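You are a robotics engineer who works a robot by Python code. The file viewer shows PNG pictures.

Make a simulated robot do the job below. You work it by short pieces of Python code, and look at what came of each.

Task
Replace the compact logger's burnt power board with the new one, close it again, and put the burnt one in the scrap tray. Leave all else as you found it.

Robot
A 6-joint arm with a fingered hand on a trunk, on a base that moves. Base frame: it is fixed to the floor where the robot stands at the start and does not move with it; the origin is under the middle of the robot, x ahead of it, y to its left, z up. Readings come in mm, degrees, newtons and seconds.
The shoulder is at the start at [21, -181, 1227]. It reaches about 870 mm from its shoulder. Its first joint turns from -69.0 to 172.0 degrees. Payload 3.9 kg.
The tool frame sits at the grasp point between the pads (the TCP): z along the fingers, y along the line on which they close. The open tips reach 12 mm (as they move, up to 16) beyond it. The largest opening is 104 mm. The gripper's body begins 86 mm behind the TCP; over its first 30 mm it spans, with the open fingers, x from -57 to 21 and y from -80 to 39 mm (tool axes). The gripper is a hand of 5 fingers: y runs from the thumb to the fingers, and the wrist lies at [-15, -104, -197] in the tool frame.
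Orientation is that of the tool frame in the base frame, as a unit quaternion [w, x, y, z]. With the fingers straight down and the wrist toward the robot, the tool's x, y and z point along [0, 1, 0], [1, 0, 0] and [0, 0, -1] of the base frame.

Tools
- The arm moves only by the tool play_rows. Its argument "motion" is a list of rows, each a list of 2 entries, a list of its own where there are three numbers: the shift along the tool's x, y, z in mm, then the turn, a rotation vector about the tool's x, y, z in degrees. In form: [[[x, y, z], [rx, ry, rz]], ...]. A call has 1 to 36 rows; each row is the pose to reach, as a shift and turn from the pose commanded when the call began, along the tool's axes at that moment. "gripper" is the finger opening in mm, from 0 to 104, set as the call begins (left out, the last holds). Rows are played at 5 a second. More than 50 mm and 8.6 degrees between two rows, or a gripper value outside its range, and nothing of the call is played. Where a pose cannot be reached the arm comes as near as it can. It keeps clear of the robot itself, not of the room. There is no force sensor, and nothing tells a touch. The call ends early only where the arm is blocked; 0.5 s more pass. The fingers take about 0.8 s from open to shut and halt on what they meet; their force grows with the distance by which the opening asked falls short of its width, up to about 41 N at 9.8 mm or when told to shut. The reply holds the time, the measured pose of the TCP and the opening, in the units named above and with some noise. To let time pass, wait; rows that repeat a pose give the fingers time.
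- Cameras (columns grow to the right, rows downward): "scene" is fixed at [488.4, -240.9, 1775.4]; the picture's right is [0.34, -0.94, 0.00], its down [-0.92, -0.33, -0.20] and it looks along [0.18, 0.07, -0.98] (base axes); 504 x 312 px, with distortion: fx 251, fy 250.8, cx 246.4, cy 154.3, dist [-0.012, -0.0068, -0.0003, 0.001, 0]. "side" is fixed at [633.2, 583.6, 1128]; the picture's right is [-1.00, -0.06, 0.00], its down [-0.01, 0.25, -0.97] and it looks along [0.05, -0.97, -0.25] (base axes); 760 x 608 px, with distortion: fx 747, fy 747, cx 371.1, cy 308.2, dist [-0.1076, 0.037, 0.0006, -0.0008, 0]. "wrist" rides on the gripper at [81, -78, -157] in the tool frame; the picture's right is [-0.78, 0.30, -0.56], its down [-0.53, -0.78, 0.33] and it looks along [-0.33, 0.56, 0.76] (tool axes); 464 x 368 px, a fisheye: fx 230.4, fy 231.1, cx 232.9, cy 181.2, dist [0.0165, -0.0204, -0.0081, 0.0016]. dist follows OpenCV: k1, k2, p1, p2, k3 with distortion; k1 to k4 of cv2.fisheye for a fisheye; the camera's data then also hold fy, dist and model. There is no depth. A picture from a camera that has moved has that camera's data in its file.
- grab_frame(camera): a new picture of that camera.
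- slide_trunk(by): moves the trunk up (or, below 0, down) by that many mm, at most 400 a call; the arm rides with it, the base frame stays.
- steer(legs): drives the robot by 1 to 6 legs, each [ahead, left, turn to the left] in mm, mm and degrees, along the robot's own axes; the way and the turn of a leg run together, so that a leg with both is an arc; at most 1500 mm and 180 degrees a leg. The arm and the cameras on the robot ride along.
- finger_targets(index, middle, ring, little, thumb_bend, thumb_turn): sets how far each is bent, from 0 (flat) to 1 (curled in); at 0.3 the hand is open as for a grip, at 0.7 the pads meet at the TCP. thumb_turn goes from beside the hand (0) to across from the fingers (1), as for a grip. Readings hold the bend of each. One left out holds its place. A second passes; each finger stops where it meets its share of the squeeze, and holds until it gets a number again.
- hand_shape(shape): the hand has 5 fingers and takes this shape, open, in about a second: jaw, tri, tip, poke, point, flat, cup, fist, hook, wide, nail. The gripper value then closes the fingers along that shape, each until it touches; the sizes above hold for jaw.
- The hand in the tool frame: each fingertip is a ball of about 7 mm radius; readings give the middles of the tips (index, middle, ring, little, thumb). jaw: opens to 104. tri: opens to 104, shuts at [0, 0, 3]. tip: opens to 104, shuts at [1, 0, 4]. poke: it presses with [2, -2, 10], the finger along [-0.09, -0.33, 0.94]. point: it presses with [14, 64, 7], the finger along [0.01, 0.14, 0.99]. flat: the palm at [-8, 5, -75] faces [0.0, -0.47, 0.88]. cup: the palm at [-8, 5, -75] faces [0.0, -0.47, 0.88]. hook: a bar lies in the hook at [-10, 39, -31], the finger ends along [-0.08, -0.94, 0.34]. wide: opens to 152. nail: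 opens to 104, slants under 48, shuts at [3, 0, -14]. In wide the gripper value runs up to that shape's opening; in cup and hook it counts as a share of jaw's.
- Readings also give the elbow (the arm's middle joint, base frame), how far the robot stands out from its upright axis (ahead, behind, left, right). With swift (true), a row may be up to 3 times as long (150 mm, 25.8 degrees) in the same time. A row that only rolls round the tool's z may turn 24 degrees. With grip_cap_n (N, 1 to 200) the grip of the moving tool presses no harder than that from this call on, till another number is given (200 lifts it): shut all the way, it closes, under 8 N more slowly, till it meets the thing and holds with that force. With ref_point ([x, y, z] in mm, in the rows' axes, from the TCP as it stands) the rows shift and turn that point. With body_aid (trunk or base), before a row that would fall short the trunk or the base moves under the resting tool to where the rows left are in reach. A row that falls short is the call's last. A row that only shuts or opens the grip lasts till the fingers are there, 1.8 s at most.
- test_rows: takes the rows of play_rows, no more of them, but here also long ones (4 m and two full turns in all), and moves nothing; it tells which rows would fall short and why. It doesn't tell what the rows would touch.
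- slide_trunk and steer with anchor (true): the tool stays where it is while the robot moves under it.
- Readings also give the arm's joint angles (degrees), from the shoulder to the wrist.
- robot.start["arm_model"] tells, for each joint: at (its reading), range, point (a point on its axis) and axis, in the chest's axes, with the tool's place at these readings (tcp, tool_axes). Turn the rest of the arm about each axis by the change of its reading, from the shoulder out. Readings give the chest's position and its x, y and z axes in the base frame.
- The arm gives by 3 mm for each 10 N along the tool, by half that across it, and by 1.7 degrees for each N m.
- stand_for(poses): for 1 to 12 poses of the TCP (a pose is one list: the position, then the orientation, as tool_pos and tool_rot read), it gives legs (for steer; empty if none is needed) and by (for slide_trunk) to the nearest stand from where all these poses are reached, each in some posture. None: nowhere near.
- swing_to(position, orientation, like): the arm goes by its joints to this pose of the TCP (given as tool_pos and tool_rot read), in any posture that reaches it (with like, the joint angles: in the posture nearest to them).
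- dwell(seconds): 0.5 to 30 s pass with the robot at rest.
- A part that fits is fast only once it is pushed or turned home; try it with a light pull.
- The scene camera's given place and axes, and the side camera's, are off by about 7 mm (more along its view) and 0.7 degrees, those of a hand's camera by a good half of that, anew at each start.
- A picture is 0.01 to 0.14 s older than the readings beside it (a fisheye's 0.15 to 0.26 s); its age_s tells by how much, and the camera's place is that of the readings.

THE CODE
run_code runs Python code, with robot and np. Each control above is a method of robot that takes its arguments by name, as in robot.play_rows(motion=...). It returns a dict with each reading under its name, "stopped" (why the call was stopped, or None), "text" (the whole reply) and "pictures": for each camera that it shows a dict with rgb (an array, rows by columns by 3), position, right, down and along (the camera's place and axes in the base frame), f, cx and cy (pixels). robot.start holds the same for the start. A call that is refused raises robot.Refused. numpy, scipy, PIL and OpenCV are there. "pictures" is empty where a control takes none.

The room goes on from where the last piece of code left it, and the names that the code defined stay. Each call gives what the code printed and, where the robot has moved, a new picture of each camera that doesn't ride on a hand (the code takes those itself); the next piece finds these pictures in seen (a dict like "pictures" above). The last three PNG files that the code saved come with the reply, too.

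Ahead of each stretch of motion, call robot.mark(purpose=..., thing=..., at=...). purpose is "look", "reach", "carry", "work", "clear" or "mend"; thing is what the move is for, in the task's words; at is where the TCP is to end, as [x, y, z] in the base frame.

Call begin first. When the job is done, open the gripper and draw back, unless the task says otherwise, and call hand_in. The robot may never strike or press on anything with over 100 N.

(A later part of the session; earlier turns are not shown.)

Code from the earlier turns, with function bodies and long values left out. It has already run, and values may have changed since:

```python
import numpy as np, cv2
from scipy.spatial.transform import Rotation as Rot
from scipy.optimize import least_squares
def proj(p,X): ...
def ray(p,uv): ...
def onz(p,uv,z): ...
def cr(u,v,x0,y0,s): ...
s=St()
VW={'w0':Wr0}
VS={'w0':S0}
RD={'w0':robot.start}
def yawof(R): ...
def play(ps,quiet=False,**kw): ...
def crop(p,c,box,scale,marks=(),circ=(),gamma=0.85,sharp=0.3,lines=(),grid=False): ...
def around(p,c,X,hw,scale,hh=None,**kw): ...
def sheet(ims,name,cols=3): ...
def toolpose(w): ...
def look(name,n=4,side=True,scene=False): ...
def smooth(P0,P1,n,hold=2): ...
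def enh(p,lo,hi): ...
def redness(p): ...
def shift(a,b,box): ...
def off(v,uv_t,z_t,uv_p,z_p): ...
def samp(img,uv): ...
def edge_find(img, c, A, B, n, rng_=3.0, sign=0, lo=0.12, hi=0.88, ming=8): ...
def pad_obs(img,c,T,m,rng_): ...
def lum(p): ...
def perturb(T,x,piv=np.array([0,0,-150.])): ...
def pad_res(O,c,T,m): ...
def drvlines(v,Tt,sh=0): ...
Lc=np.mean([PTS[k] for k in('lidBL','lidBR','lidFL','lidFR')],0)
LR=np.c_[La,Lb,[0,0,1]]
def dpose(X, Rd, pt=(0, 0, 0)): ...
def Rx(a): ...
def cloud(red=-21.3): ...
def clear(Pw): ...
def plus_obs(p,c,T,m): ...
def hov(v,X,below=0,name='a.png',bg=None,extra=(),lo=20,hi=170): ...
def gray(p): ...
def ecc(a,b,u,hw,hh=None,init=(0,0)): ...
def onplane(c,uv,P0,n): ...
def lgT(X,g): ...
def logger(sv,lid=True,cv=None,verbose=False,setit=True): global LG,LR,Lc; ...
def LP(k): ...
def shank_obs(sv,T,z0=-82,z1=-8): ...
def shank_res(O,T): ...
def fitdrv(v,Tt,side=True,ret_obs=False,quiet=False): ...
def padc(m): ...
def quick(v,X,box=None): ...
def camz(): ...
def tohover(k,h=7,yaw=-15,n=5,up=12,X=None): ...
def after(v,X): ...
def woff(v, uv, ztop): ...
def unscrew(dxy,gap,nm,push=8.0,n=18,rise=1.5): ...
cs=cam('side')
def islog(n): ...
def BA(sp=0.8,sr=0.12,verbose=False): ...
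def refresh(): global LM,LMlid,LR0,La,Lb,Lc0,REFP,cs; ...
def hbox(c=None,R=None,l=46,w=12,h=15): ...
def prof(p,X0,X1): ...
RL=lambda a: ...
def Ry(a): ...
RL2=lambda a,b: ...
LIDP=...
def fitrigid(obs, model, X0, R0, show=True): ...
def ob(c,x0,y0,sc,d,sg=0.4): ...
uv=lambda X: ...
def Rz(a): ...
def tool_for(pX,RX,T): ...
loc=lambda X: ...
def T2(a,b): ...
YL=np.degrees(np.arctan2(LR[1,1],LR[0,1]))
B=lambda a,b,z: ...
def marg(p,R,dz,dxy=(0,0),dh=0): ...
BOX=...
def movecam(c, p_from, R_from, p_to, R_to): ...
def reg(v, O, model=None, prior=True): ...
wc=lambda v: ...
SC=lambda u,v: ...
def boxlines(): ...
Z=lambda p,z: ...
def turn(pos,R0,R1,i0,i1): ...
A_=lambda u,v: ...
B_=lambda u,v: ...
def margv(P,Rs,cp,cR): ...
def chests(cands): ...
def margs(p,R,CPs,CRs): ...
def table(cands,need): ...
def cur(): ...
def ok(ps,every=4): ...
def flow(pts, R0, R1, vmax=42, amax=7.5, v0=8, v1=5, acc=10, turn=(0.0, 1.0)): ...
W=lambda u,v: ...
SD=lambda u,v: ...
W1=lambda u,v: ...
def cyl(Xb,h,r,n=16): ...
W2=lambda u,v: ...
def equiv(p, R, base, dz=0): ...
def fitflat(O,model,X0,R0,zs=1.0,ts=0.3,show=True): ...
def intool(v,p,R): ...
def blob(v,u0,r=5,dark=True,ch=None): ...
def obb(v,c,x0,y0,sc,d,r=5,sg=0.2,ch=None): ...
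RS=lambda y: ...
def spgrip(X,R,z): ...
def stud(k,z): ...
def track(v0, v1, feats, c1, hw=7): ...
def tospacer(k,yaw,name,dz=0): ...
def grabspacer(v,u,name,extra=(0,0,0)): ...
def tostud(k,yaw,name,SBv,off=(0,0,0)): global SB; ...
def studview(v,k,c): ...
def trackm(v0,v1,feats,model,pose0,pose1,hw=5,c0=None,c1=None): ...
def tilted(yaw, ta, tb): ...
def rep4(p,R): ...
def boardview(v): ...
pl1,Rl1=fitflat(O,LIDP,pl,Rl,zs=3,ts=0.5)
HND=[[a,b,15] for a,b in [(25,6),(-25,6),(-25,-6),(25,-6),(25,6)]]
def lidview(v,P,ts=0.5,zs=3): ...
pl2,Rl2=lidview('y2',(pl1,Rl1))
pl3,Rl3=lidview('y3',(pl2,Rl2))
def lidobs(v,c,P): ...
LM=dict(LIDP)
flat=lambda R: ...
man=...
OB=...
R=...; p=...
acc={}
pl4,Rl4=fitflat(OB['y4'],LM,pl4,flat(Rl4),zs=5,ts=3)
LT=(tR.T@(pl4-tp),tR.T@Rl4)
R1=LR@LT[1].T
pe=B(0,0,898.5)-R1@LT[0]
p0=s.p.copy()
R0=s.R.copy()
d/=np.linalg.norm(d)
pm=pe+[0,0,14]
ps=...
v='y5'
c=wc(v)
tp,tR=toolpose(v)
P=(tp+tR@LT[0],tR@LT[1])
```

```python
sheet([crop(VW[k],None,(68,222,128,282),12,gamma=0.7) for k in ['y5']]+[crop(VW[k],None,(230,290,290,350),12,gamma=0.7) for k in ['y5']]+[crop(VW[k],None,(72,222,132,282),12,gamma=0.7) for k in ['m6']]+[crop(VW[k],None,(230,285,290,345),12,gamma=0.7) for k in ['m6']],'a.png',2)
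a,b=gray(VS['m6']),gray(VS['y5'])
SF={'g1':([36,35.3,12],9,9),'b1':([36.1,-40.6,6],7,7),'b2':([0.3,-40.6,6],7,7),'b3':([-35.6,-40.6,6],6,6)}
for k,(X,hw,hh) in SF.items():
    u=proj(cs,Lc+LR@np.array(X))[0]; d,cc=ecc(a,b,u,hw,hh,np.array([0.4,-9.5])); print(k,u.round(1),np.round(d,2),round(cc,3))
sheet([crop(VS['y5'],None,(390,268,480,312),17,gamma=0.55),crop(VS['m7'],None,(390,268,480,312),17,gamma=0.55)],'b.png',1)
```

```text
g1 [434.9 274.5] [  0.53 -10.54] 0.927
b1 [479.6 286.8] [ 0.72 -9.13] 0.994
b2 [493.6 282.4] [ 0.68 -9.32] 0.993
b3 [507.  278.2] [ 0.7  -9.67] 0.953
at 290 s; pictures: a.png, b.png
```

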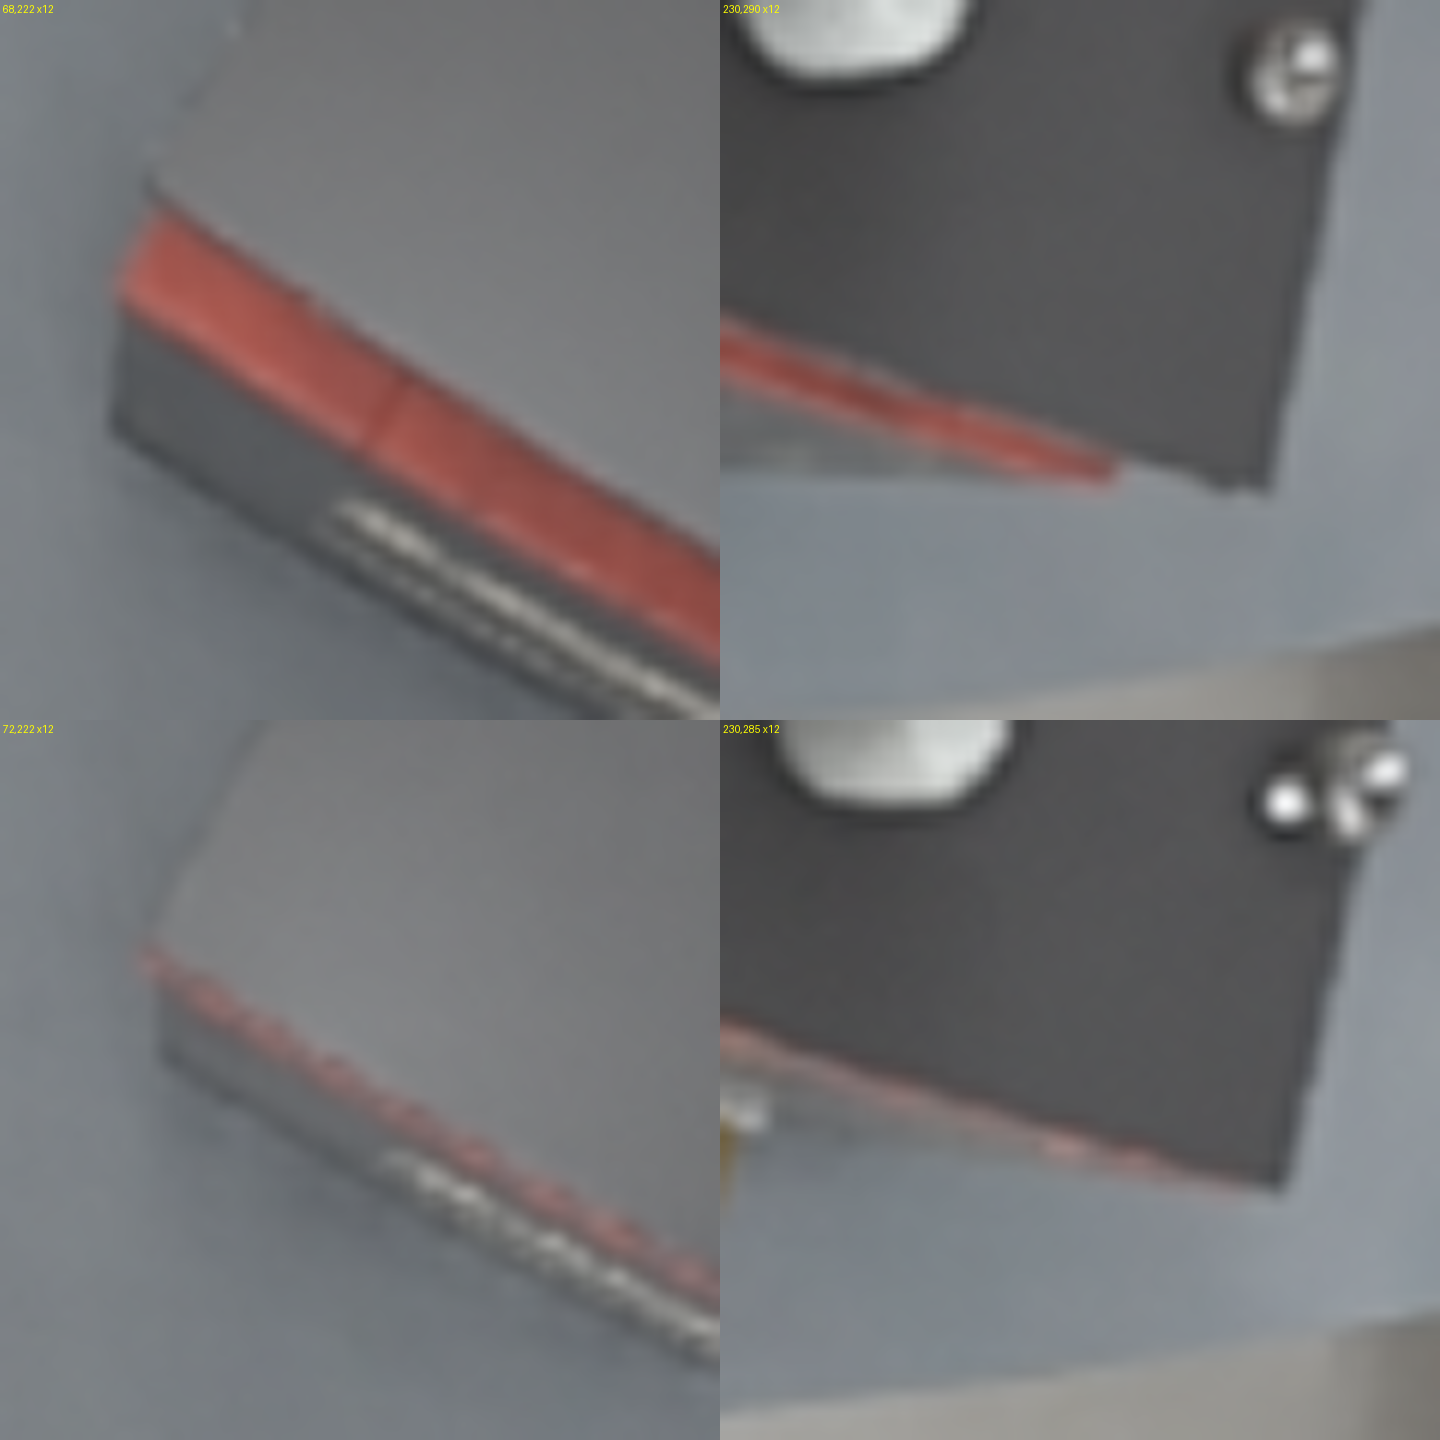

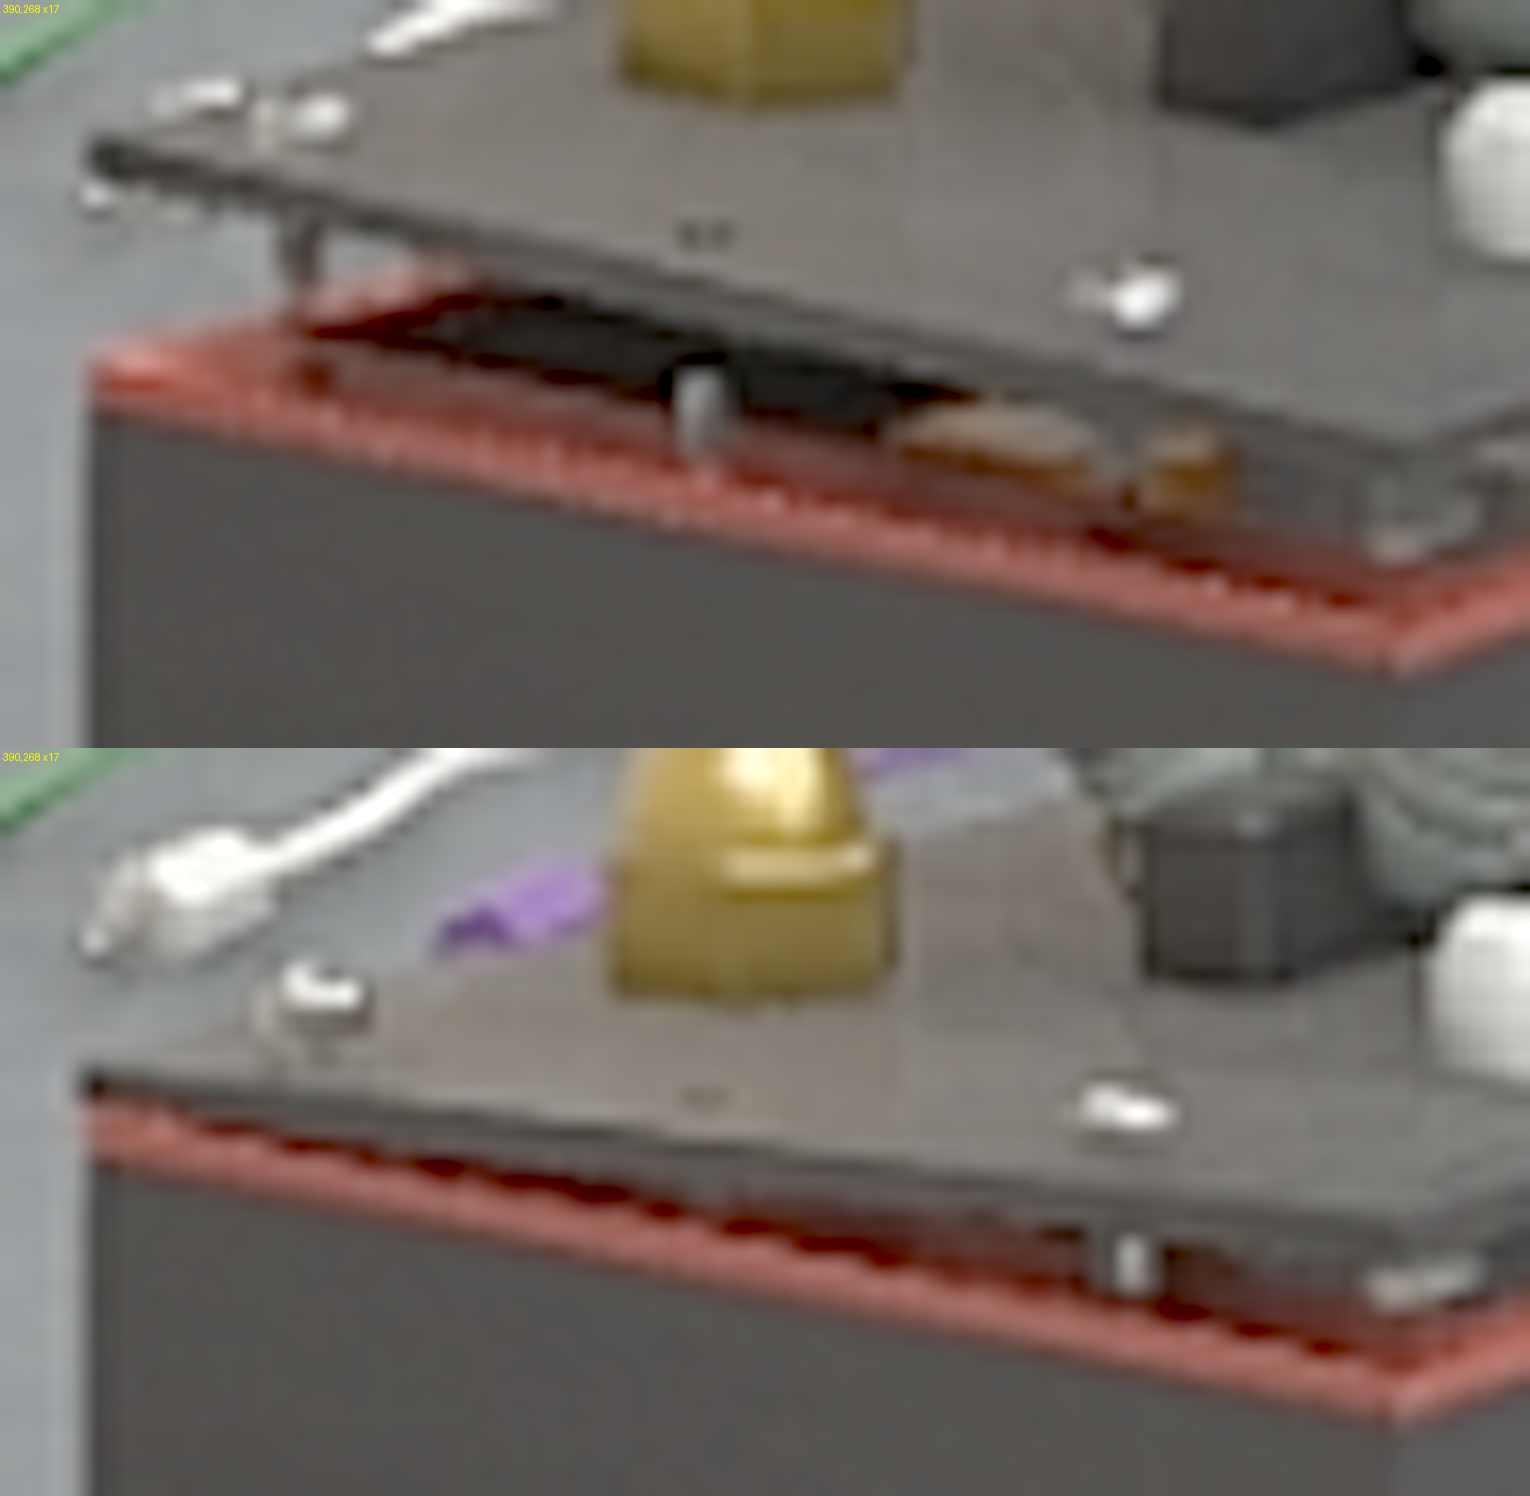

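```python
from scipy.ndimage import map_coordinates
def edgepts(img,c,P,A,Bq,sign,n=10,rng=2.6,minc=2.0):
    out=[]; A=np.array(A,float); Bq=np.array(Bq,float); dA=(Bq-A)/np.linalg.norm(Bq-A)
    for t in np.linspace(0,1,n):
        X=A+(Bq-A)*t; W_=P[0]+(X+np.linspace(-4,4,9)[:,None]*dA)@P[1].T; U=proj(c,W_); e=U[-1]-U[0]; e/=np.linalg.norm(e); nn=np.array([e[1],-e[0]])
        ss=np.arange(-rng-2,rng+2.01,0.25); pts=U[:,None,:]+ss[None,:,None]*nn
        pr=map_coordinates(img,[pts[...,1],pts[...,0]],order=3,prefilter=False).mean(0); g=np.gradient(pr,0.25)*sign
        m=np.abs(ss)<=rng; i=np.argmax(np.where(m,g,-1e9))
        if g[i]<minc: continue
        w=np.clip(g[max(i-6,0):i+7]-0.4*g[i],0,None); s0=(w*ss[max(i-6,0):i+7]).sum()/w.sum()
        out.append((X,dA,U[4]+s0*nn))
    return out
def edgeres(c,P,E):
    if not E: return np.zeros(0)
    X=np.array([e[0] for e in E]); D_=np.array([e[1] for e in E]); u=np.array([e[2] for e in E])
    a=proj(c,P[0]+X@P[1].T); b=proj(c,P[0]+(X+D_)@P[1].T); e=b-a; e/=np.linalg.norm(e,axis=1)[:,None]
    return (u-a)[:,0]*e[:,1]-(u-a)[:,1]*e[:,0]
def chans(p):
    f=p['f32']; lin=(np.clip(f,0,255)/255)**2.2*255
    return lin.mean(2),lin[...,0]-lin[...,1]
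def alledges(v,c,P,PBx,seated=False):
    g,r=chans(VW[v]); E={}
    # normal (e_y,-e_x): left of the running direction in the picture
    E['back']=edgepts(g,c,P,[84,65,0],[45,65,0],+1,6); E['right']=edgepts(g,c,P,[-90.2,-45,0],[-90.2,-60,0],+1,3)+edgepts(g,c,P,[-90.2,-8,0],[-90.2,-16,0],+1,2)
    E['left']=edgepts(g,c,P,[90.2,20,0],[90.2,30 if not seated else 58,0],+1,3,minc=1.5)
    if not seated:
        E['front']=edgepts(r,c,P,[84,-65,-3.2],[-60,-65,-3.2],-1,12); E['Bfront']=edgepts(r,c,PBx,[84,-65,-6.7],[-80,-65,-6.7],+1,12)
    return E
v='y5'; c=wc(v); P=(tp+tR@LT[0],tR@LT[1])
O=lidobs(v,c,P)+ob(c,68,222,12,{'FL':(148,178)},0.3)+ob(c,230,290,12,{'FR':(553,497)},0.3)+ob(c,60,90,4.4,{'BL':(455,146)},0.4)
p5,R5=fitflat(O,LM,*P,zs=5,ts=3); print('lid',loc(p5)[:2],p5[2],yawof(R5)-YL,np.degrees(R5[2,:2]))
E=alledges(v,c,(p5,R5),(Lc,LR))
for k in E: print(k,edgeres(c,(Lc,LR) if k[0]=='B' else (p5,R5),E[k]).round(2))
c6=wc('m6'); O6=[o for o in lidobs('m6',c6,(Lc,LR)) if o[1][0] in 'gb']+ob(c6,72,222,12,{'FL':(146,945-720)},0.4)+ob(c6,230,285,12,{'FR':(1288-720,1194-720)},0.3)+ob(c6,60,90,4.4,{'BL':(463,116),'pL':(365,330)},0.4)
p6,R6=fitflat(O6,LM,Lc,LR,zs=5,ts=3); print('lid m6',loc(p6)[:2],p6[2],yawof(R6)-YL,np.degrees(R6[2,:2]))
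E6=alledges('m6',c6,(p6,R6),(Lc,LR),True)
for k in E6: print(k,edgeres(c6,(p6,R6),E6[k]).round(2))
for nm,u,z in [('gFL',cr(112,283,68,222,12),880),('seam',cr(365,450,68,222,12),880),('bFL',cr(108,432,68,222,12),822.5),('gFR',cr(398,486,230,290,12),880)]: print(nm,loc(onz(c,u,z)[0]))
print('m6 bFL',loc(onz(c6,cr(160,1062-720,72,222,12),822.5)[0]))
```

```text
pos [ 550.4 -472.5  898.8] rot [-0.73 -1.23 -0.68] res {'pL': [0.1, -0.0], 'g1': [0.1, 0.4], 'sBL': [0.4, 0.3], 'sFL': [0.0, -0.4], 'sFR': [-3.3, -0.5], 'b1': [-0.1, -0.1], 'b2': [-0.2, -0.1], 'b3': [0.3, 0.4], 'FL': [-0.7, 0.8], 'FR': [0.3, -0.4], 'BL': [-0.2, -0.3]}
lid [-1.6 -0. ] 898.8442629466739 -0.6384453776965131 [-0.12  1.46]
back [0.   0.03 0.04 0.05 0.14 0.16]
right [-0.09 -0.18 -0.3   0.39  0.18]
left [-0.37 -0.42 -0.48]
front [-0.05 -0.2  -0.26  0.08  0.03 -0.33 -0.18 -0.26 -0.42 -0.24 -0.51 -0.41]
Bfront [-0.78 -0.92 -1.   -1.12 -1.05 -1.11 -0.97 -0.95 -1.14 -0.94 -1.19 -0.95]
pos [ 551.6 -471.7  884.5] rot [1.13 0.06 0.49] res {'g1': [0.2, 0.3], 'b1': [0.0, -0.1], 'b2': [-0.0, 0.0], 'b3': [-0.2, -0.3], 'FL': [-0.6, 0.0], 'FR': [0.4, 0.1], 'BL': [-0.1, -0.5], 'pL': [-0.2, 0.7]}
lid m6 [-0.2  0.4] 884.5211406594874 0.49968821769171967 [ 0.86 -0.74]
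back [-0.21 -0.14  0.   -0.02  0.08  0.14]
right [-0.11 -0.21 -0.31  0.3   0.27]
left [-0.16 -0.22 -0.26]
gFL [ 89.7 -66.1  -3.2]
seam [ 71.4 -66.2  -3.2]
bFL [ 89.6 -65.4 -60.7]
gFR [-90.7 -65.4  -3.2]
m6 bFL [ 88.7 -64.6 -60.7]
at 290 s; pictures: none, as the robot has not moved
```

```python
def sideedges(v,P):
    g,r=chans(VS[v]); E={}
    # top-face edges against the lighter table behind; lower edges against the gasket are left out
    return E
SIDEF={'g1':([36,35.3,12],9,9),'b1':([36.1,-40.6,6],7,7),'b2':([0.3,-40.6,6],7,7),'b3':([-35.6,-40.6,6],6,6)}
def sideobs(v,P):
    a,b=gray(VS['m6']),gray(VS[v]); out=[]
    for k,(X,hw,hh) in SIDEF.items():
        X=np.array(X,float); u=proj(cs,Lc+LR@X)[0]; d,cc=ecc(a,b,u,hw,hh,proj(cs,P[0]+P[1]@X)[0]-u)
        if cc>0.85: out.append((X,u+d,0.15 if cc>0.98 else 0.25))
    return out
def joint(v,P,O,OBx,SO,seated=False,E=None):
    c=wc(v); E=E or alledges(v,c,P,(Lc,LR),seated)
    def un(x): return (P[0]+x[:3],Rot.from_rotvec(x[3:6]).as_matrix()@P[1]),(x[6:9],Rot.from_rotvec(x[9:12]).as_matrix())
    def parts(x):
        (p,R),(t,dR)=un(x); mv=lambda p,R:(Lc+t+dR@(p-Lc),dR@R); Pw=mv(p,R); Pb=mv(Lc,LR)
        return dict(lid=np.concatenate([(proj(c,Pw[0]+Pw[1]@np.array(LM[k],float))[0]-u)/sg for _,k,u,sg in O]),
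            box=np.concatenate([(proj(c,Pb[0]+Pb[1]@np.array(X,float))[0]-u)/sg for X,u,sg in OBx]+[[]]),
            edge=np.concatenate([edgeres(c,Pb if k[0]=='B' else Pw,E[k])/0.25 for k in E]),
            side=np.concatenate([(proj(cs,p+R@X)[0]-u)/sg for X,u,sg in SO]),
            prior=np.concatenate([t/[1.2,1.2,2],np.degrees(x[9:12])/0.3]))
    r=least_squares(lambda x:np.concatenate(list(parts(x).values())),np.zeros(12),loss='soft_l1'); (p,R),(t,dR)=un(r.x)
    cov=np.sqrt(np.diag(np.linalg.inv(r.jac.T@r.jac)))
    print(v,'lid',loc(p)[:2].round(2),'dz',round(p[2]-Lc[2],1),'yaw',round(yawof(R)-YL,2),'tilt',np.degrees(R[2,:2]).round(2),'sd',cov[:3].round(2),np.degrees(cov[3:6]).round(2),'cam',t.round(1),np.degrees(r.x[9:]).round(2))
    for k,e in parts(r.x).items(): print('  ',k,e.round(1).tolist())
    cc=movecam(c,Lc+t,dR@LR,Lc,LR)
    return (p,R),cc
# calibrate loose features on the seated view
SO6=[(np.array(X,float),proj(cs,Lc+LR@np.array(X))[0],0.15) for X,_,_ in SIDEF.values()]
O6p=[o for o in O6 if o[1][0] not in 'gb']
P6,cc6=joint('m6',(Lc,LR),O6p,[([90.2,-65,-60.7],cr(160,1062-720,72,222,12),0.5)],SO6+[(np.array(LIDP[k],float),proj(cs,Lc+LR@np.array(LIDP[k]))[0],0.05) for k in('BL','FL','FR')],True)
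for o in O6:
    X=loc(onz(cc6,o[2],Lc[2]+LM[o[1]][2])[0]); print(o[1],X,np.round(LM[o[1]],1))
OBx=[([90.2,-65,-3.2],cr(112,283,68,222,12),0.35),([71.3,-65,-3.2],cr(365,450,68,222,12),0.3),([90.2,-65,-60.7],cr(108,432,68,222,12),0.4),([-90.2,-65,-3.2],cr(398,486,230,290,12),0.4)]
SO=sideobs('y5',(p5,R5))
for k,u6,u5 in [('BL',(80,372),(85,265)),('FL',(855,520),(860,435)),('FR',(1535,292),(1545,203))]:
    X=np.array(LIDP[k],float); SO.append((X,proj(cs,Lc+LR@X)[0]+(np.array(u5)-u6)/10,0.35))
P5,cc5=joint('y5',(p5,R5),[o for o in O if o[1][0] not in 's'],OBx,SO)
for o in O:
    if o[1][0]=='s': print(o[1],loc(onz(cc5,o[2],(P5[0]+P5[1]@np.array(LM[o[1]]))[2])[0]))
```

```text
m6 lid [ 0.3 -0.2] dz 0.1 yaw 0.01 tilt [ 0.01 -0.  ] sd [0.07 0.5  0.12] [0.04 0.03 0.04] cam [ 0.4 -1.1  0.6] [ 0.02 -0.13  0.35]
   lid [-0.9, -0.5, 0.3, -0.3, 0.0, -0.3, -0.7, 2.9]
   box [-1.1, -1.2]
   edge [-0.2, -0.1, 0.2, -0.1, 0.1, 0.1, -0.0, -0.0, -0.1, -0.1, 0.1, 0.6, 0.4, 0.1]
   side [-0.1, -0.0, 0.0, -0.0, 0.0, -0.0, 0.0, 0.0, -0.6, -0.1, 0.2, -0.0, 0.2, 0.1]
   prior [0.4, -0.9, 0.3, 0.1, -0.4, 1.2]
g1 [36.4 35.6 23.4] [36.1 35.2 23.4]
b1 [ 37. -41.   7.] [ 37.3 -40.9   7. ]
b2 [  1.3 -41.3   7. ] [  1.9 -41.2   7. ]
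b3 [-35.7 -42.    7. ] [-35.  -41.6   7. ]
FL [ 90.2 -65.2   0. ] [ 90.2 -65.    0. ]
FR [-89.9 -65.3   0. ] [-90.2 -65.    0. ]
BL [90.4 64.7  0. ] [90.2 65.   0. ]
pL [81.6  8.7  0. ] [81.   7.8  0. ]
y5 lid [-1.8  1. ] dz 14.3 yaw -0.77 tilt [-0.62  1.79] sd [0.16 0.25 0.23] [0.26 0.17 0.11] cam [-0.8  0.7  1.2] [ 0.21 -0.19 -0.01]
   lid [1.2, 1.5, 0.7, 3.5, -1.6, 0.4, -2.3, 0.5, 0.4, 3.5, -1.7, 3.1, 0.3, -0.3, 0.3, -0.3]
   box [-1.9, -3.0, 1.0, -1.9, -2.9, -0.7, -0.0, 1.4]
   edge [-0.1, -0.0, 0.0, 0.0, 0.3, 0.4, -0.3, -0.5, -0.8, 0.7, 0.0, -0.1, -0.3, -0.5, -0.2, -0.6, -0.7, 0.7, 0.7, -0.6, 0.1, -0.2, -0.7, 0.1, -0.9, -0.5, 0.7, 0.2, -0.1, -0.6, -0.2, -0.5, 0.0, 0.1, -0.7, 0.0, -1.1, -0.2]
   side [-0.1, -0.4, -4.8, -1.1, -2.3, 0.2, -0.2, 1.6, -1.1, -1.5, -3.6, -1.0, -0.2, 0.1]
   prior [-0.7, 0.6, 0.6, 0.7, -0.6, -0.0]
sBL [79.4 50.  18.7]
sFL [ 79.7 -30.1  16.2]
sFR [-86.8 -31.   17.9]
at 290 s; pictures: none, as the robot has not moved
```

```python
def lidmove(P,dz,aim=(0,0),g=1.0,gy=1.0,gt=1.0,extra=(0,0,0)):
    p,R=P; rv=Rot.from_matrix(LR@R.T).as_rotvec()*[gt,gt,gy]; dR=Rot.from_rotvec(rv).as_matrix(); tp,tR=toolpose(list(VW)[-1])
    t=(B(aim[0],aim[1],p[2])-p)*g+[0,0,dz]+extra
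    return s.p+t+(dR-np.eye(3))@(-tR@LT[0]),dR@s.R
pe,R1=lidmove(P5,-3.0,aim=(-0.1,-0.1),gy=0.9,gt=0.9); print(pe-s.p,yawof(R1))
robot.mark(purpose='carry',thing='lid',at=(pe-[0,0,11]).round(1).tolist())
play([(pe+[0,0,2],R1),(pe,R1),(pe,R1),(pe,R1)])
FEB=[(np.array(X,float),np.array(u),sg) for X,u,sg in OBx]; FEL=[(o[1],o[2],o[3]) for o in O if o[1] in('FL','FR','BL')]
def lidnow(v,P):
    c=wc(v); c5=wc('y5'); a,b=gray(VW['y5']),gray(VW[v]); tp,tR=toolpose(v); tp5,tR5=toolpose('y5')
    Pw=(tp+tR@tR5.T@(p5-tp5),tR@tR5.T@R5)
    O=[o for o in lidobs(v,c,Pw) if o[1][0]!='s']; S=[o for o in lidobs(v,c,Pw) if o[1][0]=='s']
    O+=trackm('y5',v,[f for f in FEL if f[0]!='FL'],LM,(p5,R5),Pw,hw=3)
    Pw=fitflat(O,LM,*Pw,zs=3,ts=1.5,show=False)
    ra,rb=VW['y5']['f32'][...,0]-VW['y5']['f32'][...,1],VW[v]['f32'][...,0]-VW[v]['f32'][...,1]; OB_=[]
    for (X,u,sg),(A_,B_) in zip(FEB,[(ra,rb),(None,None),(a,b),(None,None)]):
        if A_ is None: continue
        W_=Lc+LR@X; d,cc=ecc(A_,B_,u,3,3,proj(c,W_)[0]-proj(c5,W_)[0])
        if cc>0.9: OB_.append((X,u+d,sg))
    u=np.array(cr(665,1045,60,90,4.4)); W_=onplane_b(cc5,u,-75); d,cc=ecc(a,b,u,9,6,proj(c,W_)[0]-proj(c5,W_)[0]); OB_.append((loc_(W_),u+d,0.15)); print(len(OB_),cc)
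    P,cc=joint(v,Pw,O,OB_,sideobs(v,P))
    for o in S: print(o[1],loc(onz(cc,o[2],(P[0]+P[1]@np.array(LM[o[1]]))[2])[0]))
    crop(VW[v],cc,(60,110,300,345),5,gamma=0.7,marks=[P[0]+P[1]@np.array(LM[k]) for k in ('pL','sBL','sFL','sFR','FL','FR','BL')]+[Lc+LR@f[0] for f in FEB]).save('a.png')
    sheet([crop(VS[v],None,(390,268,480,312),17,gamma=0.55),crop(VS[v],None,(460,258,550,302),17,gamma=0.55)],'b.png',1)
    return P
def onplane_b(c,u,b):
    r=ray(c,u)[0]; o=c['position']; n=LR[:,1]; return o+r*((b-(o-Lc)@n)/(r@n))
loc_=lambda X:(X-Lc)@LR
print(loc_(onplane_b(cc5,np.array(cr(665,1045,60,90,4.4)),-75)))
look('y6',6,True); P6=lidnow('y6',(B(0,0,894.5),LR))
```

```text
[ 0.4   1.65 -3.07] -35.79256610107629
t 291.3 stop None pos [ 553.1 -471.8  909.8] err [-0.29 -0.47  1.16] rerr [-0.22 -0.22 -0.08] yaw -35.9 w 7.3 q [-20.6, 62.7, 0.0, 87.0, 37.2, -26.6, 35.9]
[-37.65 -75.   -12.55]
y6 tool [ 551.89 -472.51  912.5 ] minus cmd [-1.5  -1.19  3.86] [-0.13 -0.24 -0.21]
3 0.9934019096224147
y6 lid [0.1 0.3] dz 12.6 yaw 1.07 tilt [0.41 0.81] sd [0.17 0.26 0.3 ] [0.34 0.21 0.11] cam [-1.8  0.7  1.9] [0.09 0.17 0.04]
   lid [1.6, 0.8, 1.0, 3.5, -1.7, -0.5, -1.7, 0.5, -1.0, 2.5, 0.4, -0.1, 0.7, -0.6]
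   box [-1.4, -5.9, -4.4, -1.3, 0.3, 0.7]
   edge [-0.6, -0.3, -0.2, 0.3, 0.3, 0.5, -0.2, -0.5, -0.9, 0.7, 0.2, 0.0, -0.0, 0.1, 2.6, 1.7, 0.5, -0.8, 0.2, -0.3, -0.2, -0.4, -0.1, -0.5, -0.7, -0.6, 0.2, 0.1, 0.0, -0.2, -0.7, -0.2, -0.1, -0.5, -1.1, 0.3, -1.0, -0.2]
   side [-0.4, -0.2, -1.1, -1.4, -2.3, -1.2, -0.6, 2.3]
   prior [-1.5, 0.6, 1.0, 0.3, 0.6, 0.1]
sBL [83.2 46.7 17.7]
sFL [ 80.4 -33.4  16.5]
sFR [-83.7 -30.   15.4]
at 291 s; pictures: scene, side, a.png, b.png
```

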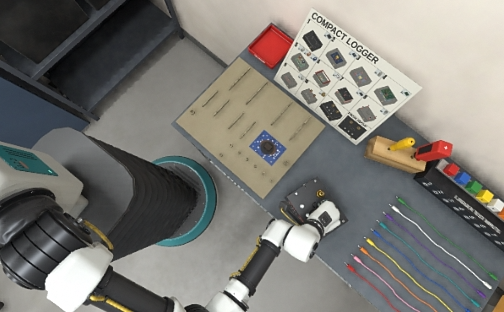

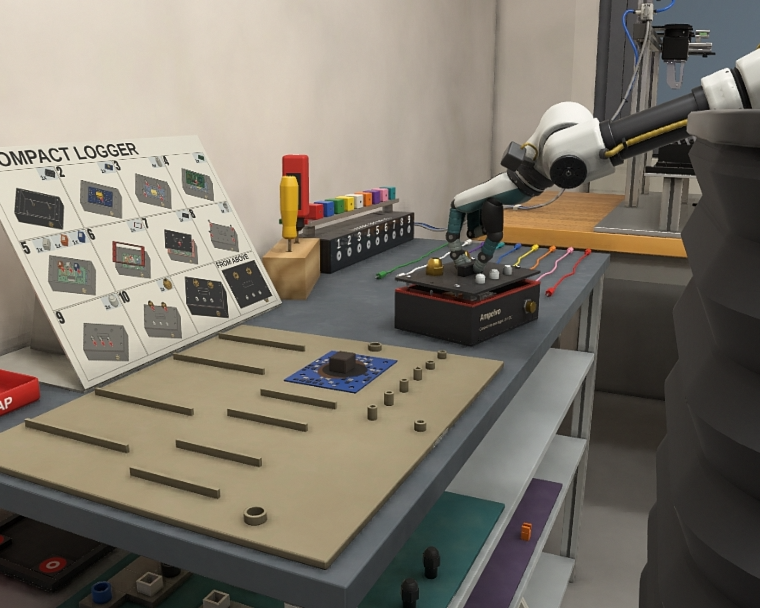

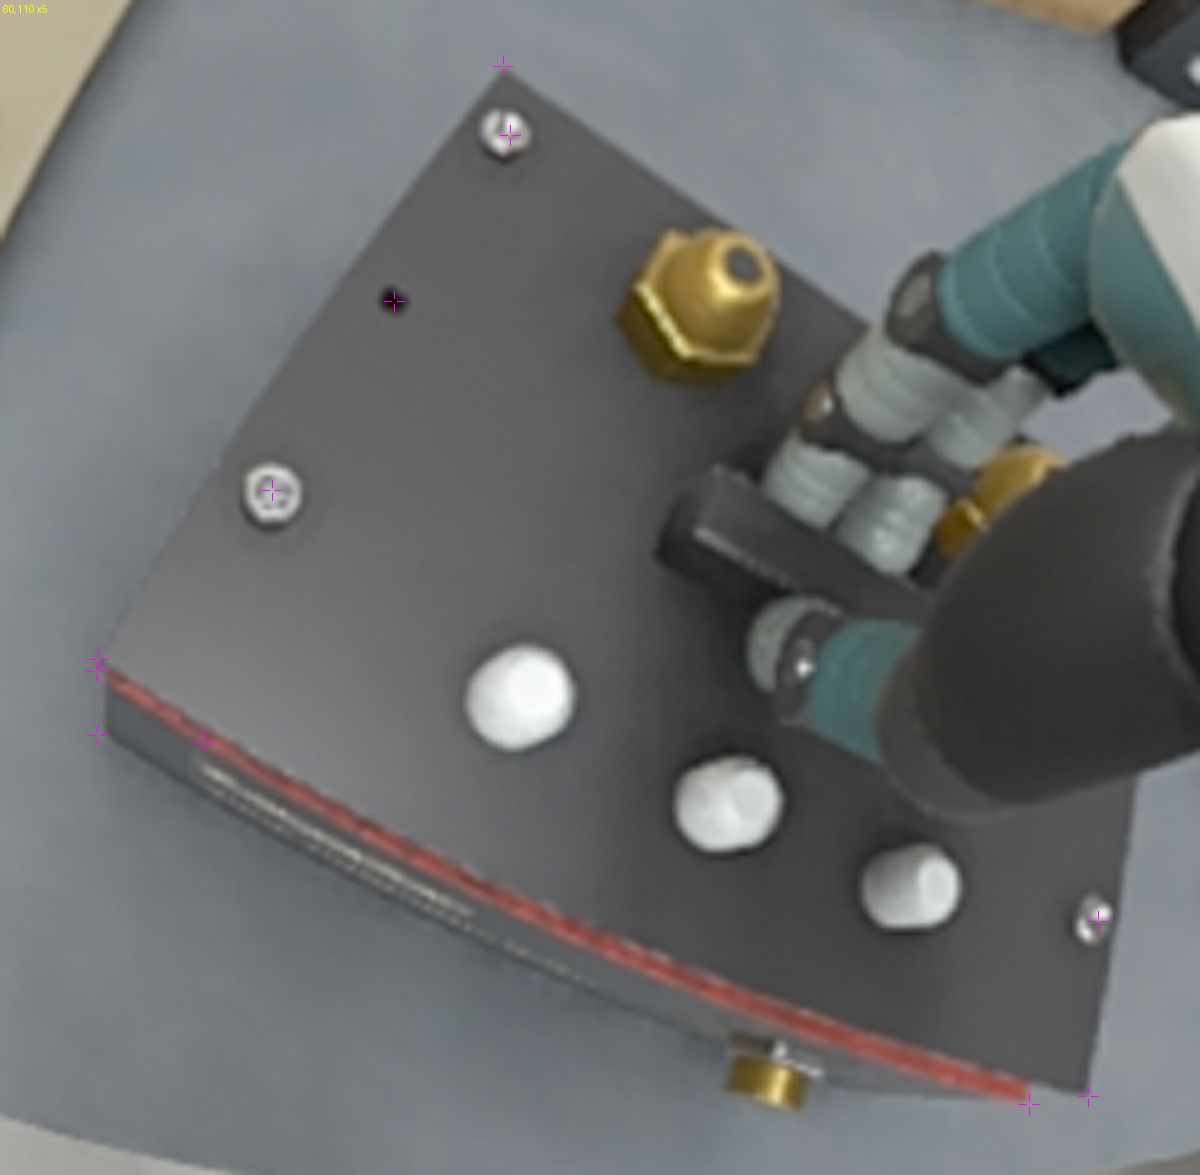

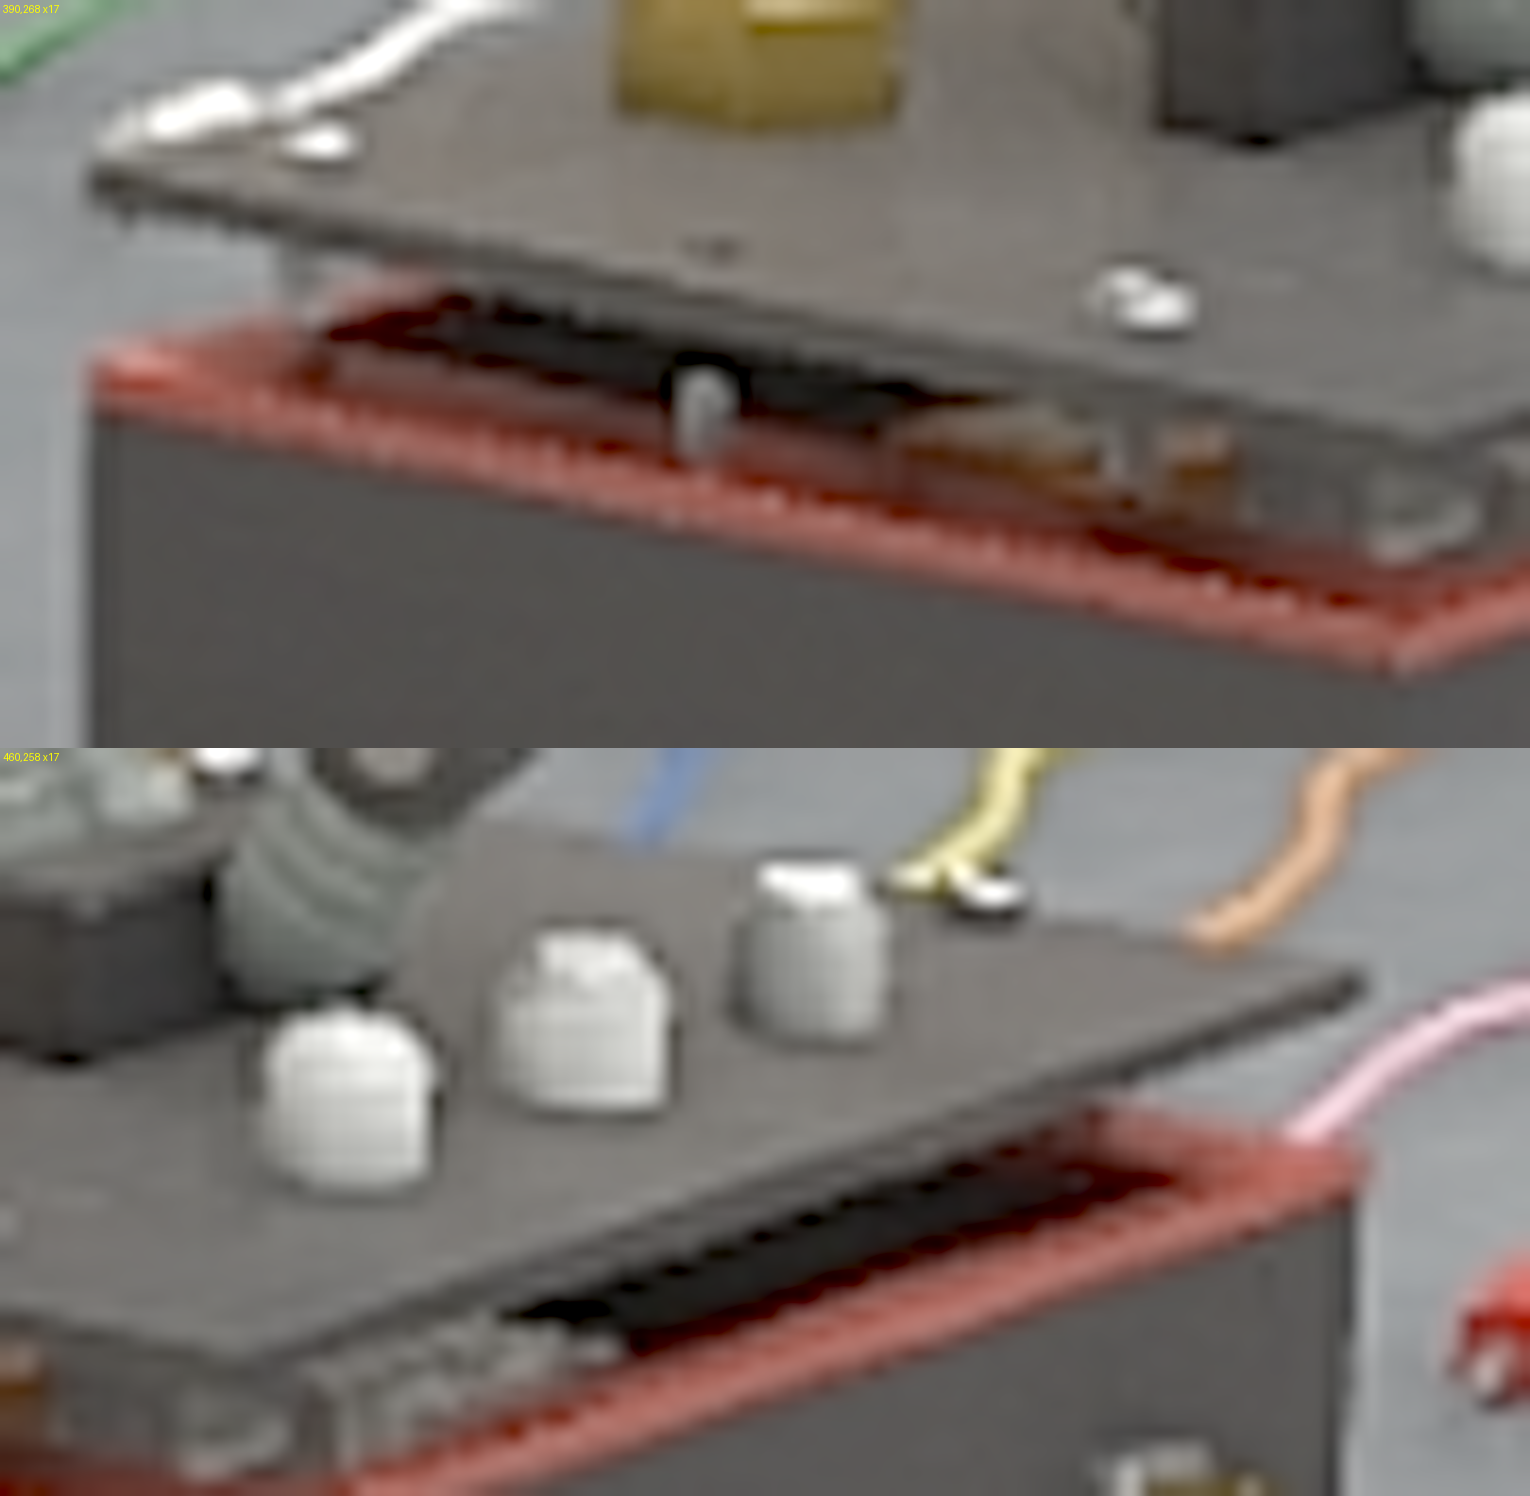

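```python
print('gland by side',loc_(onplane_b(cs,np.array(cr(1440,565,387,250,10)),-73)),loc_(onplane_b(cs,np.array(cr(1440,565,387,250,10)),-77)))
for z in(-25,-30,-35): print(loc(onz(cc5,np.array(cr(665,1045,60,90,4.4)),Lc[2]+z)[0]))
sheet([crop(VW['y6'],None,(68,222,128,282),12,gamma=0.7),crop(VW['y6'],None,(230,290,290,350),12,gamma=0.7)],'a.png',2)
for k in ['y4','y5','y6']: print(RD[k]['fingertips'],RD[k]['bend'])
```

```text
gland by side [-50.26 -73.   -32.54] [-42.94 -77.   -30.38]
[-45.3 -73.3 -25. ]
[-48.4 -72.7 -30. ]
[-51.5 -72.  -35. ]
[[8.1, 10.1, 4.1], [-9.1, 8.3, 4.1], [-24.5, -3.8, -64.9], [-37.4, -5.1, -70.3], [0.3, -14.7, 3.0]] [0.68, 0.69, 1.0, 1.0, 0.64, 1.0]
[[7.6, 9.2, 4.5], [-8.6, 7.8, 3.6], [-24.5, -3.8, -64.9], [-37.4, -5.1, -70.3], [0.3, -14.7, 3.0]] [0.68, 0.69, 1.0, 1.0, 0.65, 1.0]
[[7.6, 9.2, 4.5], [-8.1, 8.4, 3.3], [-24.5, -3.8, -64.9], [-37.4, -5.1, -70.3], [0.3, -14.7, 3.0]] [0.69, 0.69, 1.0, 1.0, 0.65, 1.0]
at 291 s; pictures: a.png
```

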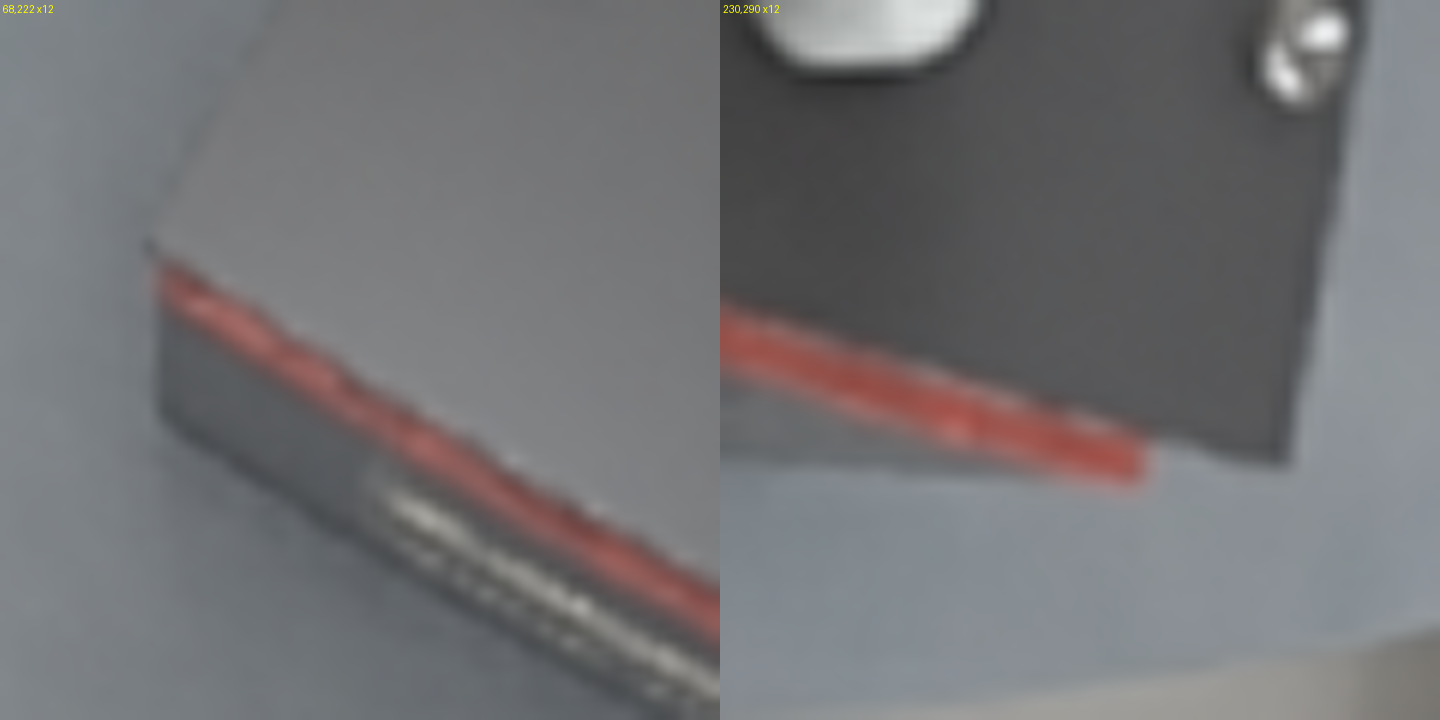

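```python
GL=np.array([-48.4,-72.7,-30.]); UG5=np.array(cr(665,1045,60,90,4.4))
def lidnow(v,P,man=None):
    c=wc(v); c5=wc('y5'); a,b=gray(VW['y5']),gray(VW[v]); tp,tR=toolpose(v); tp5,tR5=toolpose('y5')
    Pw=(tp+tR@tR5.T@(p5-tp5),tR@tR5.T@R5)
    A=lidobs(v,c,Pw); O=[o for o in A if o[1][0]!='s']; S=[o for o in A if o[1][0]=='s']
    O+=trackm('y5',v,[f for f in FEL if f[0]!='FL'],LM,(p5,R5),Pw,hw=3)
    Pw=fitflat(O,LM,*Pw,zs=3,ts=1.5,show=False); OB_=list(man or [])
    for X,u,hw,hh,sg in [(FEB[2][0],FEB[2][1],3,3,0.25),(GL,UG5,9,6,0.2)]:
        W_=Lc+LR@X; d,cc=ecc(a,b,u,hw,hh,proj(c,W_)[0]-proj(c5,W_)[0])
        if cc>0.9: OB_.append((X,u+d,sg))
    P,cc=joint(v,Pw,O,OB_,sideobs(v,P))
    for o in S: print(o[1],loc(onz(cc,o[2],(P[0]+P[1]@np.array(LM[o[1]]))[2])[0]))
    for k in('pL','pR'): print(k,(loc(P[0]+P[1]@np.array(BOX[k])*[1,1,0])[:2]-BOX[k][:2]).round(1))
    crop(VW[v],cc,(60,110,300,345),5,gamma=0.7,marks=[P[0]+P[1]@np.array(LM[k]) for k in ('pL','sBL','sFL','sFR','FL','FR','BL')]+[Lc+LR@f[0] for f in FEB]).save('a.png')
    sheet([crop(VS[v],None,(390,268,480,312),17,gamma=0.55),crop(VS[v],None,(460,258,550,302),17,gamma=0.55)],'b.png',1)
    return P
P6=lidnow('y6',P6,[([90.2,-65,-5],cr(153,285,68,222,12),0.35),([-90.2,-65,-3.2],cr(1150-720,486,230,290,12),0.35)])
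```

```text
y6 lid [0.3 0.2] dz 12.8 yaw 1.05 tilt [0.32 0.86] sd [0.24 0.38 0.33] [0.34 0.21 0.11] cam [-1.9  0.5  1.7] [0.16 0.15 0.06]
   lid [1.6, 1.0, 0.9, 3.6, -1.7, -0.4, -1.8, 0.5, -1.1, 2.5, 0.3, -0.1, 0.7, -0.6]
   box [-3.2, -2.1, 0.0, 1.2, -6.5, -1.6, 2.3, 0.2]
   edge [-0.5, -0.3, -0.1, 0.3, 0.3, 0.5, -0.2, -0.4, -0.9, 0.7, 0.2, 0.1, 0.0, 0.1, 2.6, 1.7, 0.5, -0.8, 0.2, -0.3, -0.2, -0.4, -0.1, -0.5, -0.7, -0.6, 0.2, 0.1, 0.0, -0.2, -0.7, -0.2, -0.1, -0.5, -1.2, 0.2, -1.0, -0.2]
   side [-0.8, -0.5, -1.6, -1.5, -2.8, -1.7, -0.8, 1.9]
   prior [-1.6, 0.4, 0.9, 0.5, 0.5, 0.2]
sBL [83.4 46.7 17.8]
sFL [ 80.6 -33.4  16.6]
sFR [-83.5 -30.1  15.7]
pL [ 0.4 -1.3]
pR [0.5 1.7]
at 291 s; pictures: a.png, b.png
```

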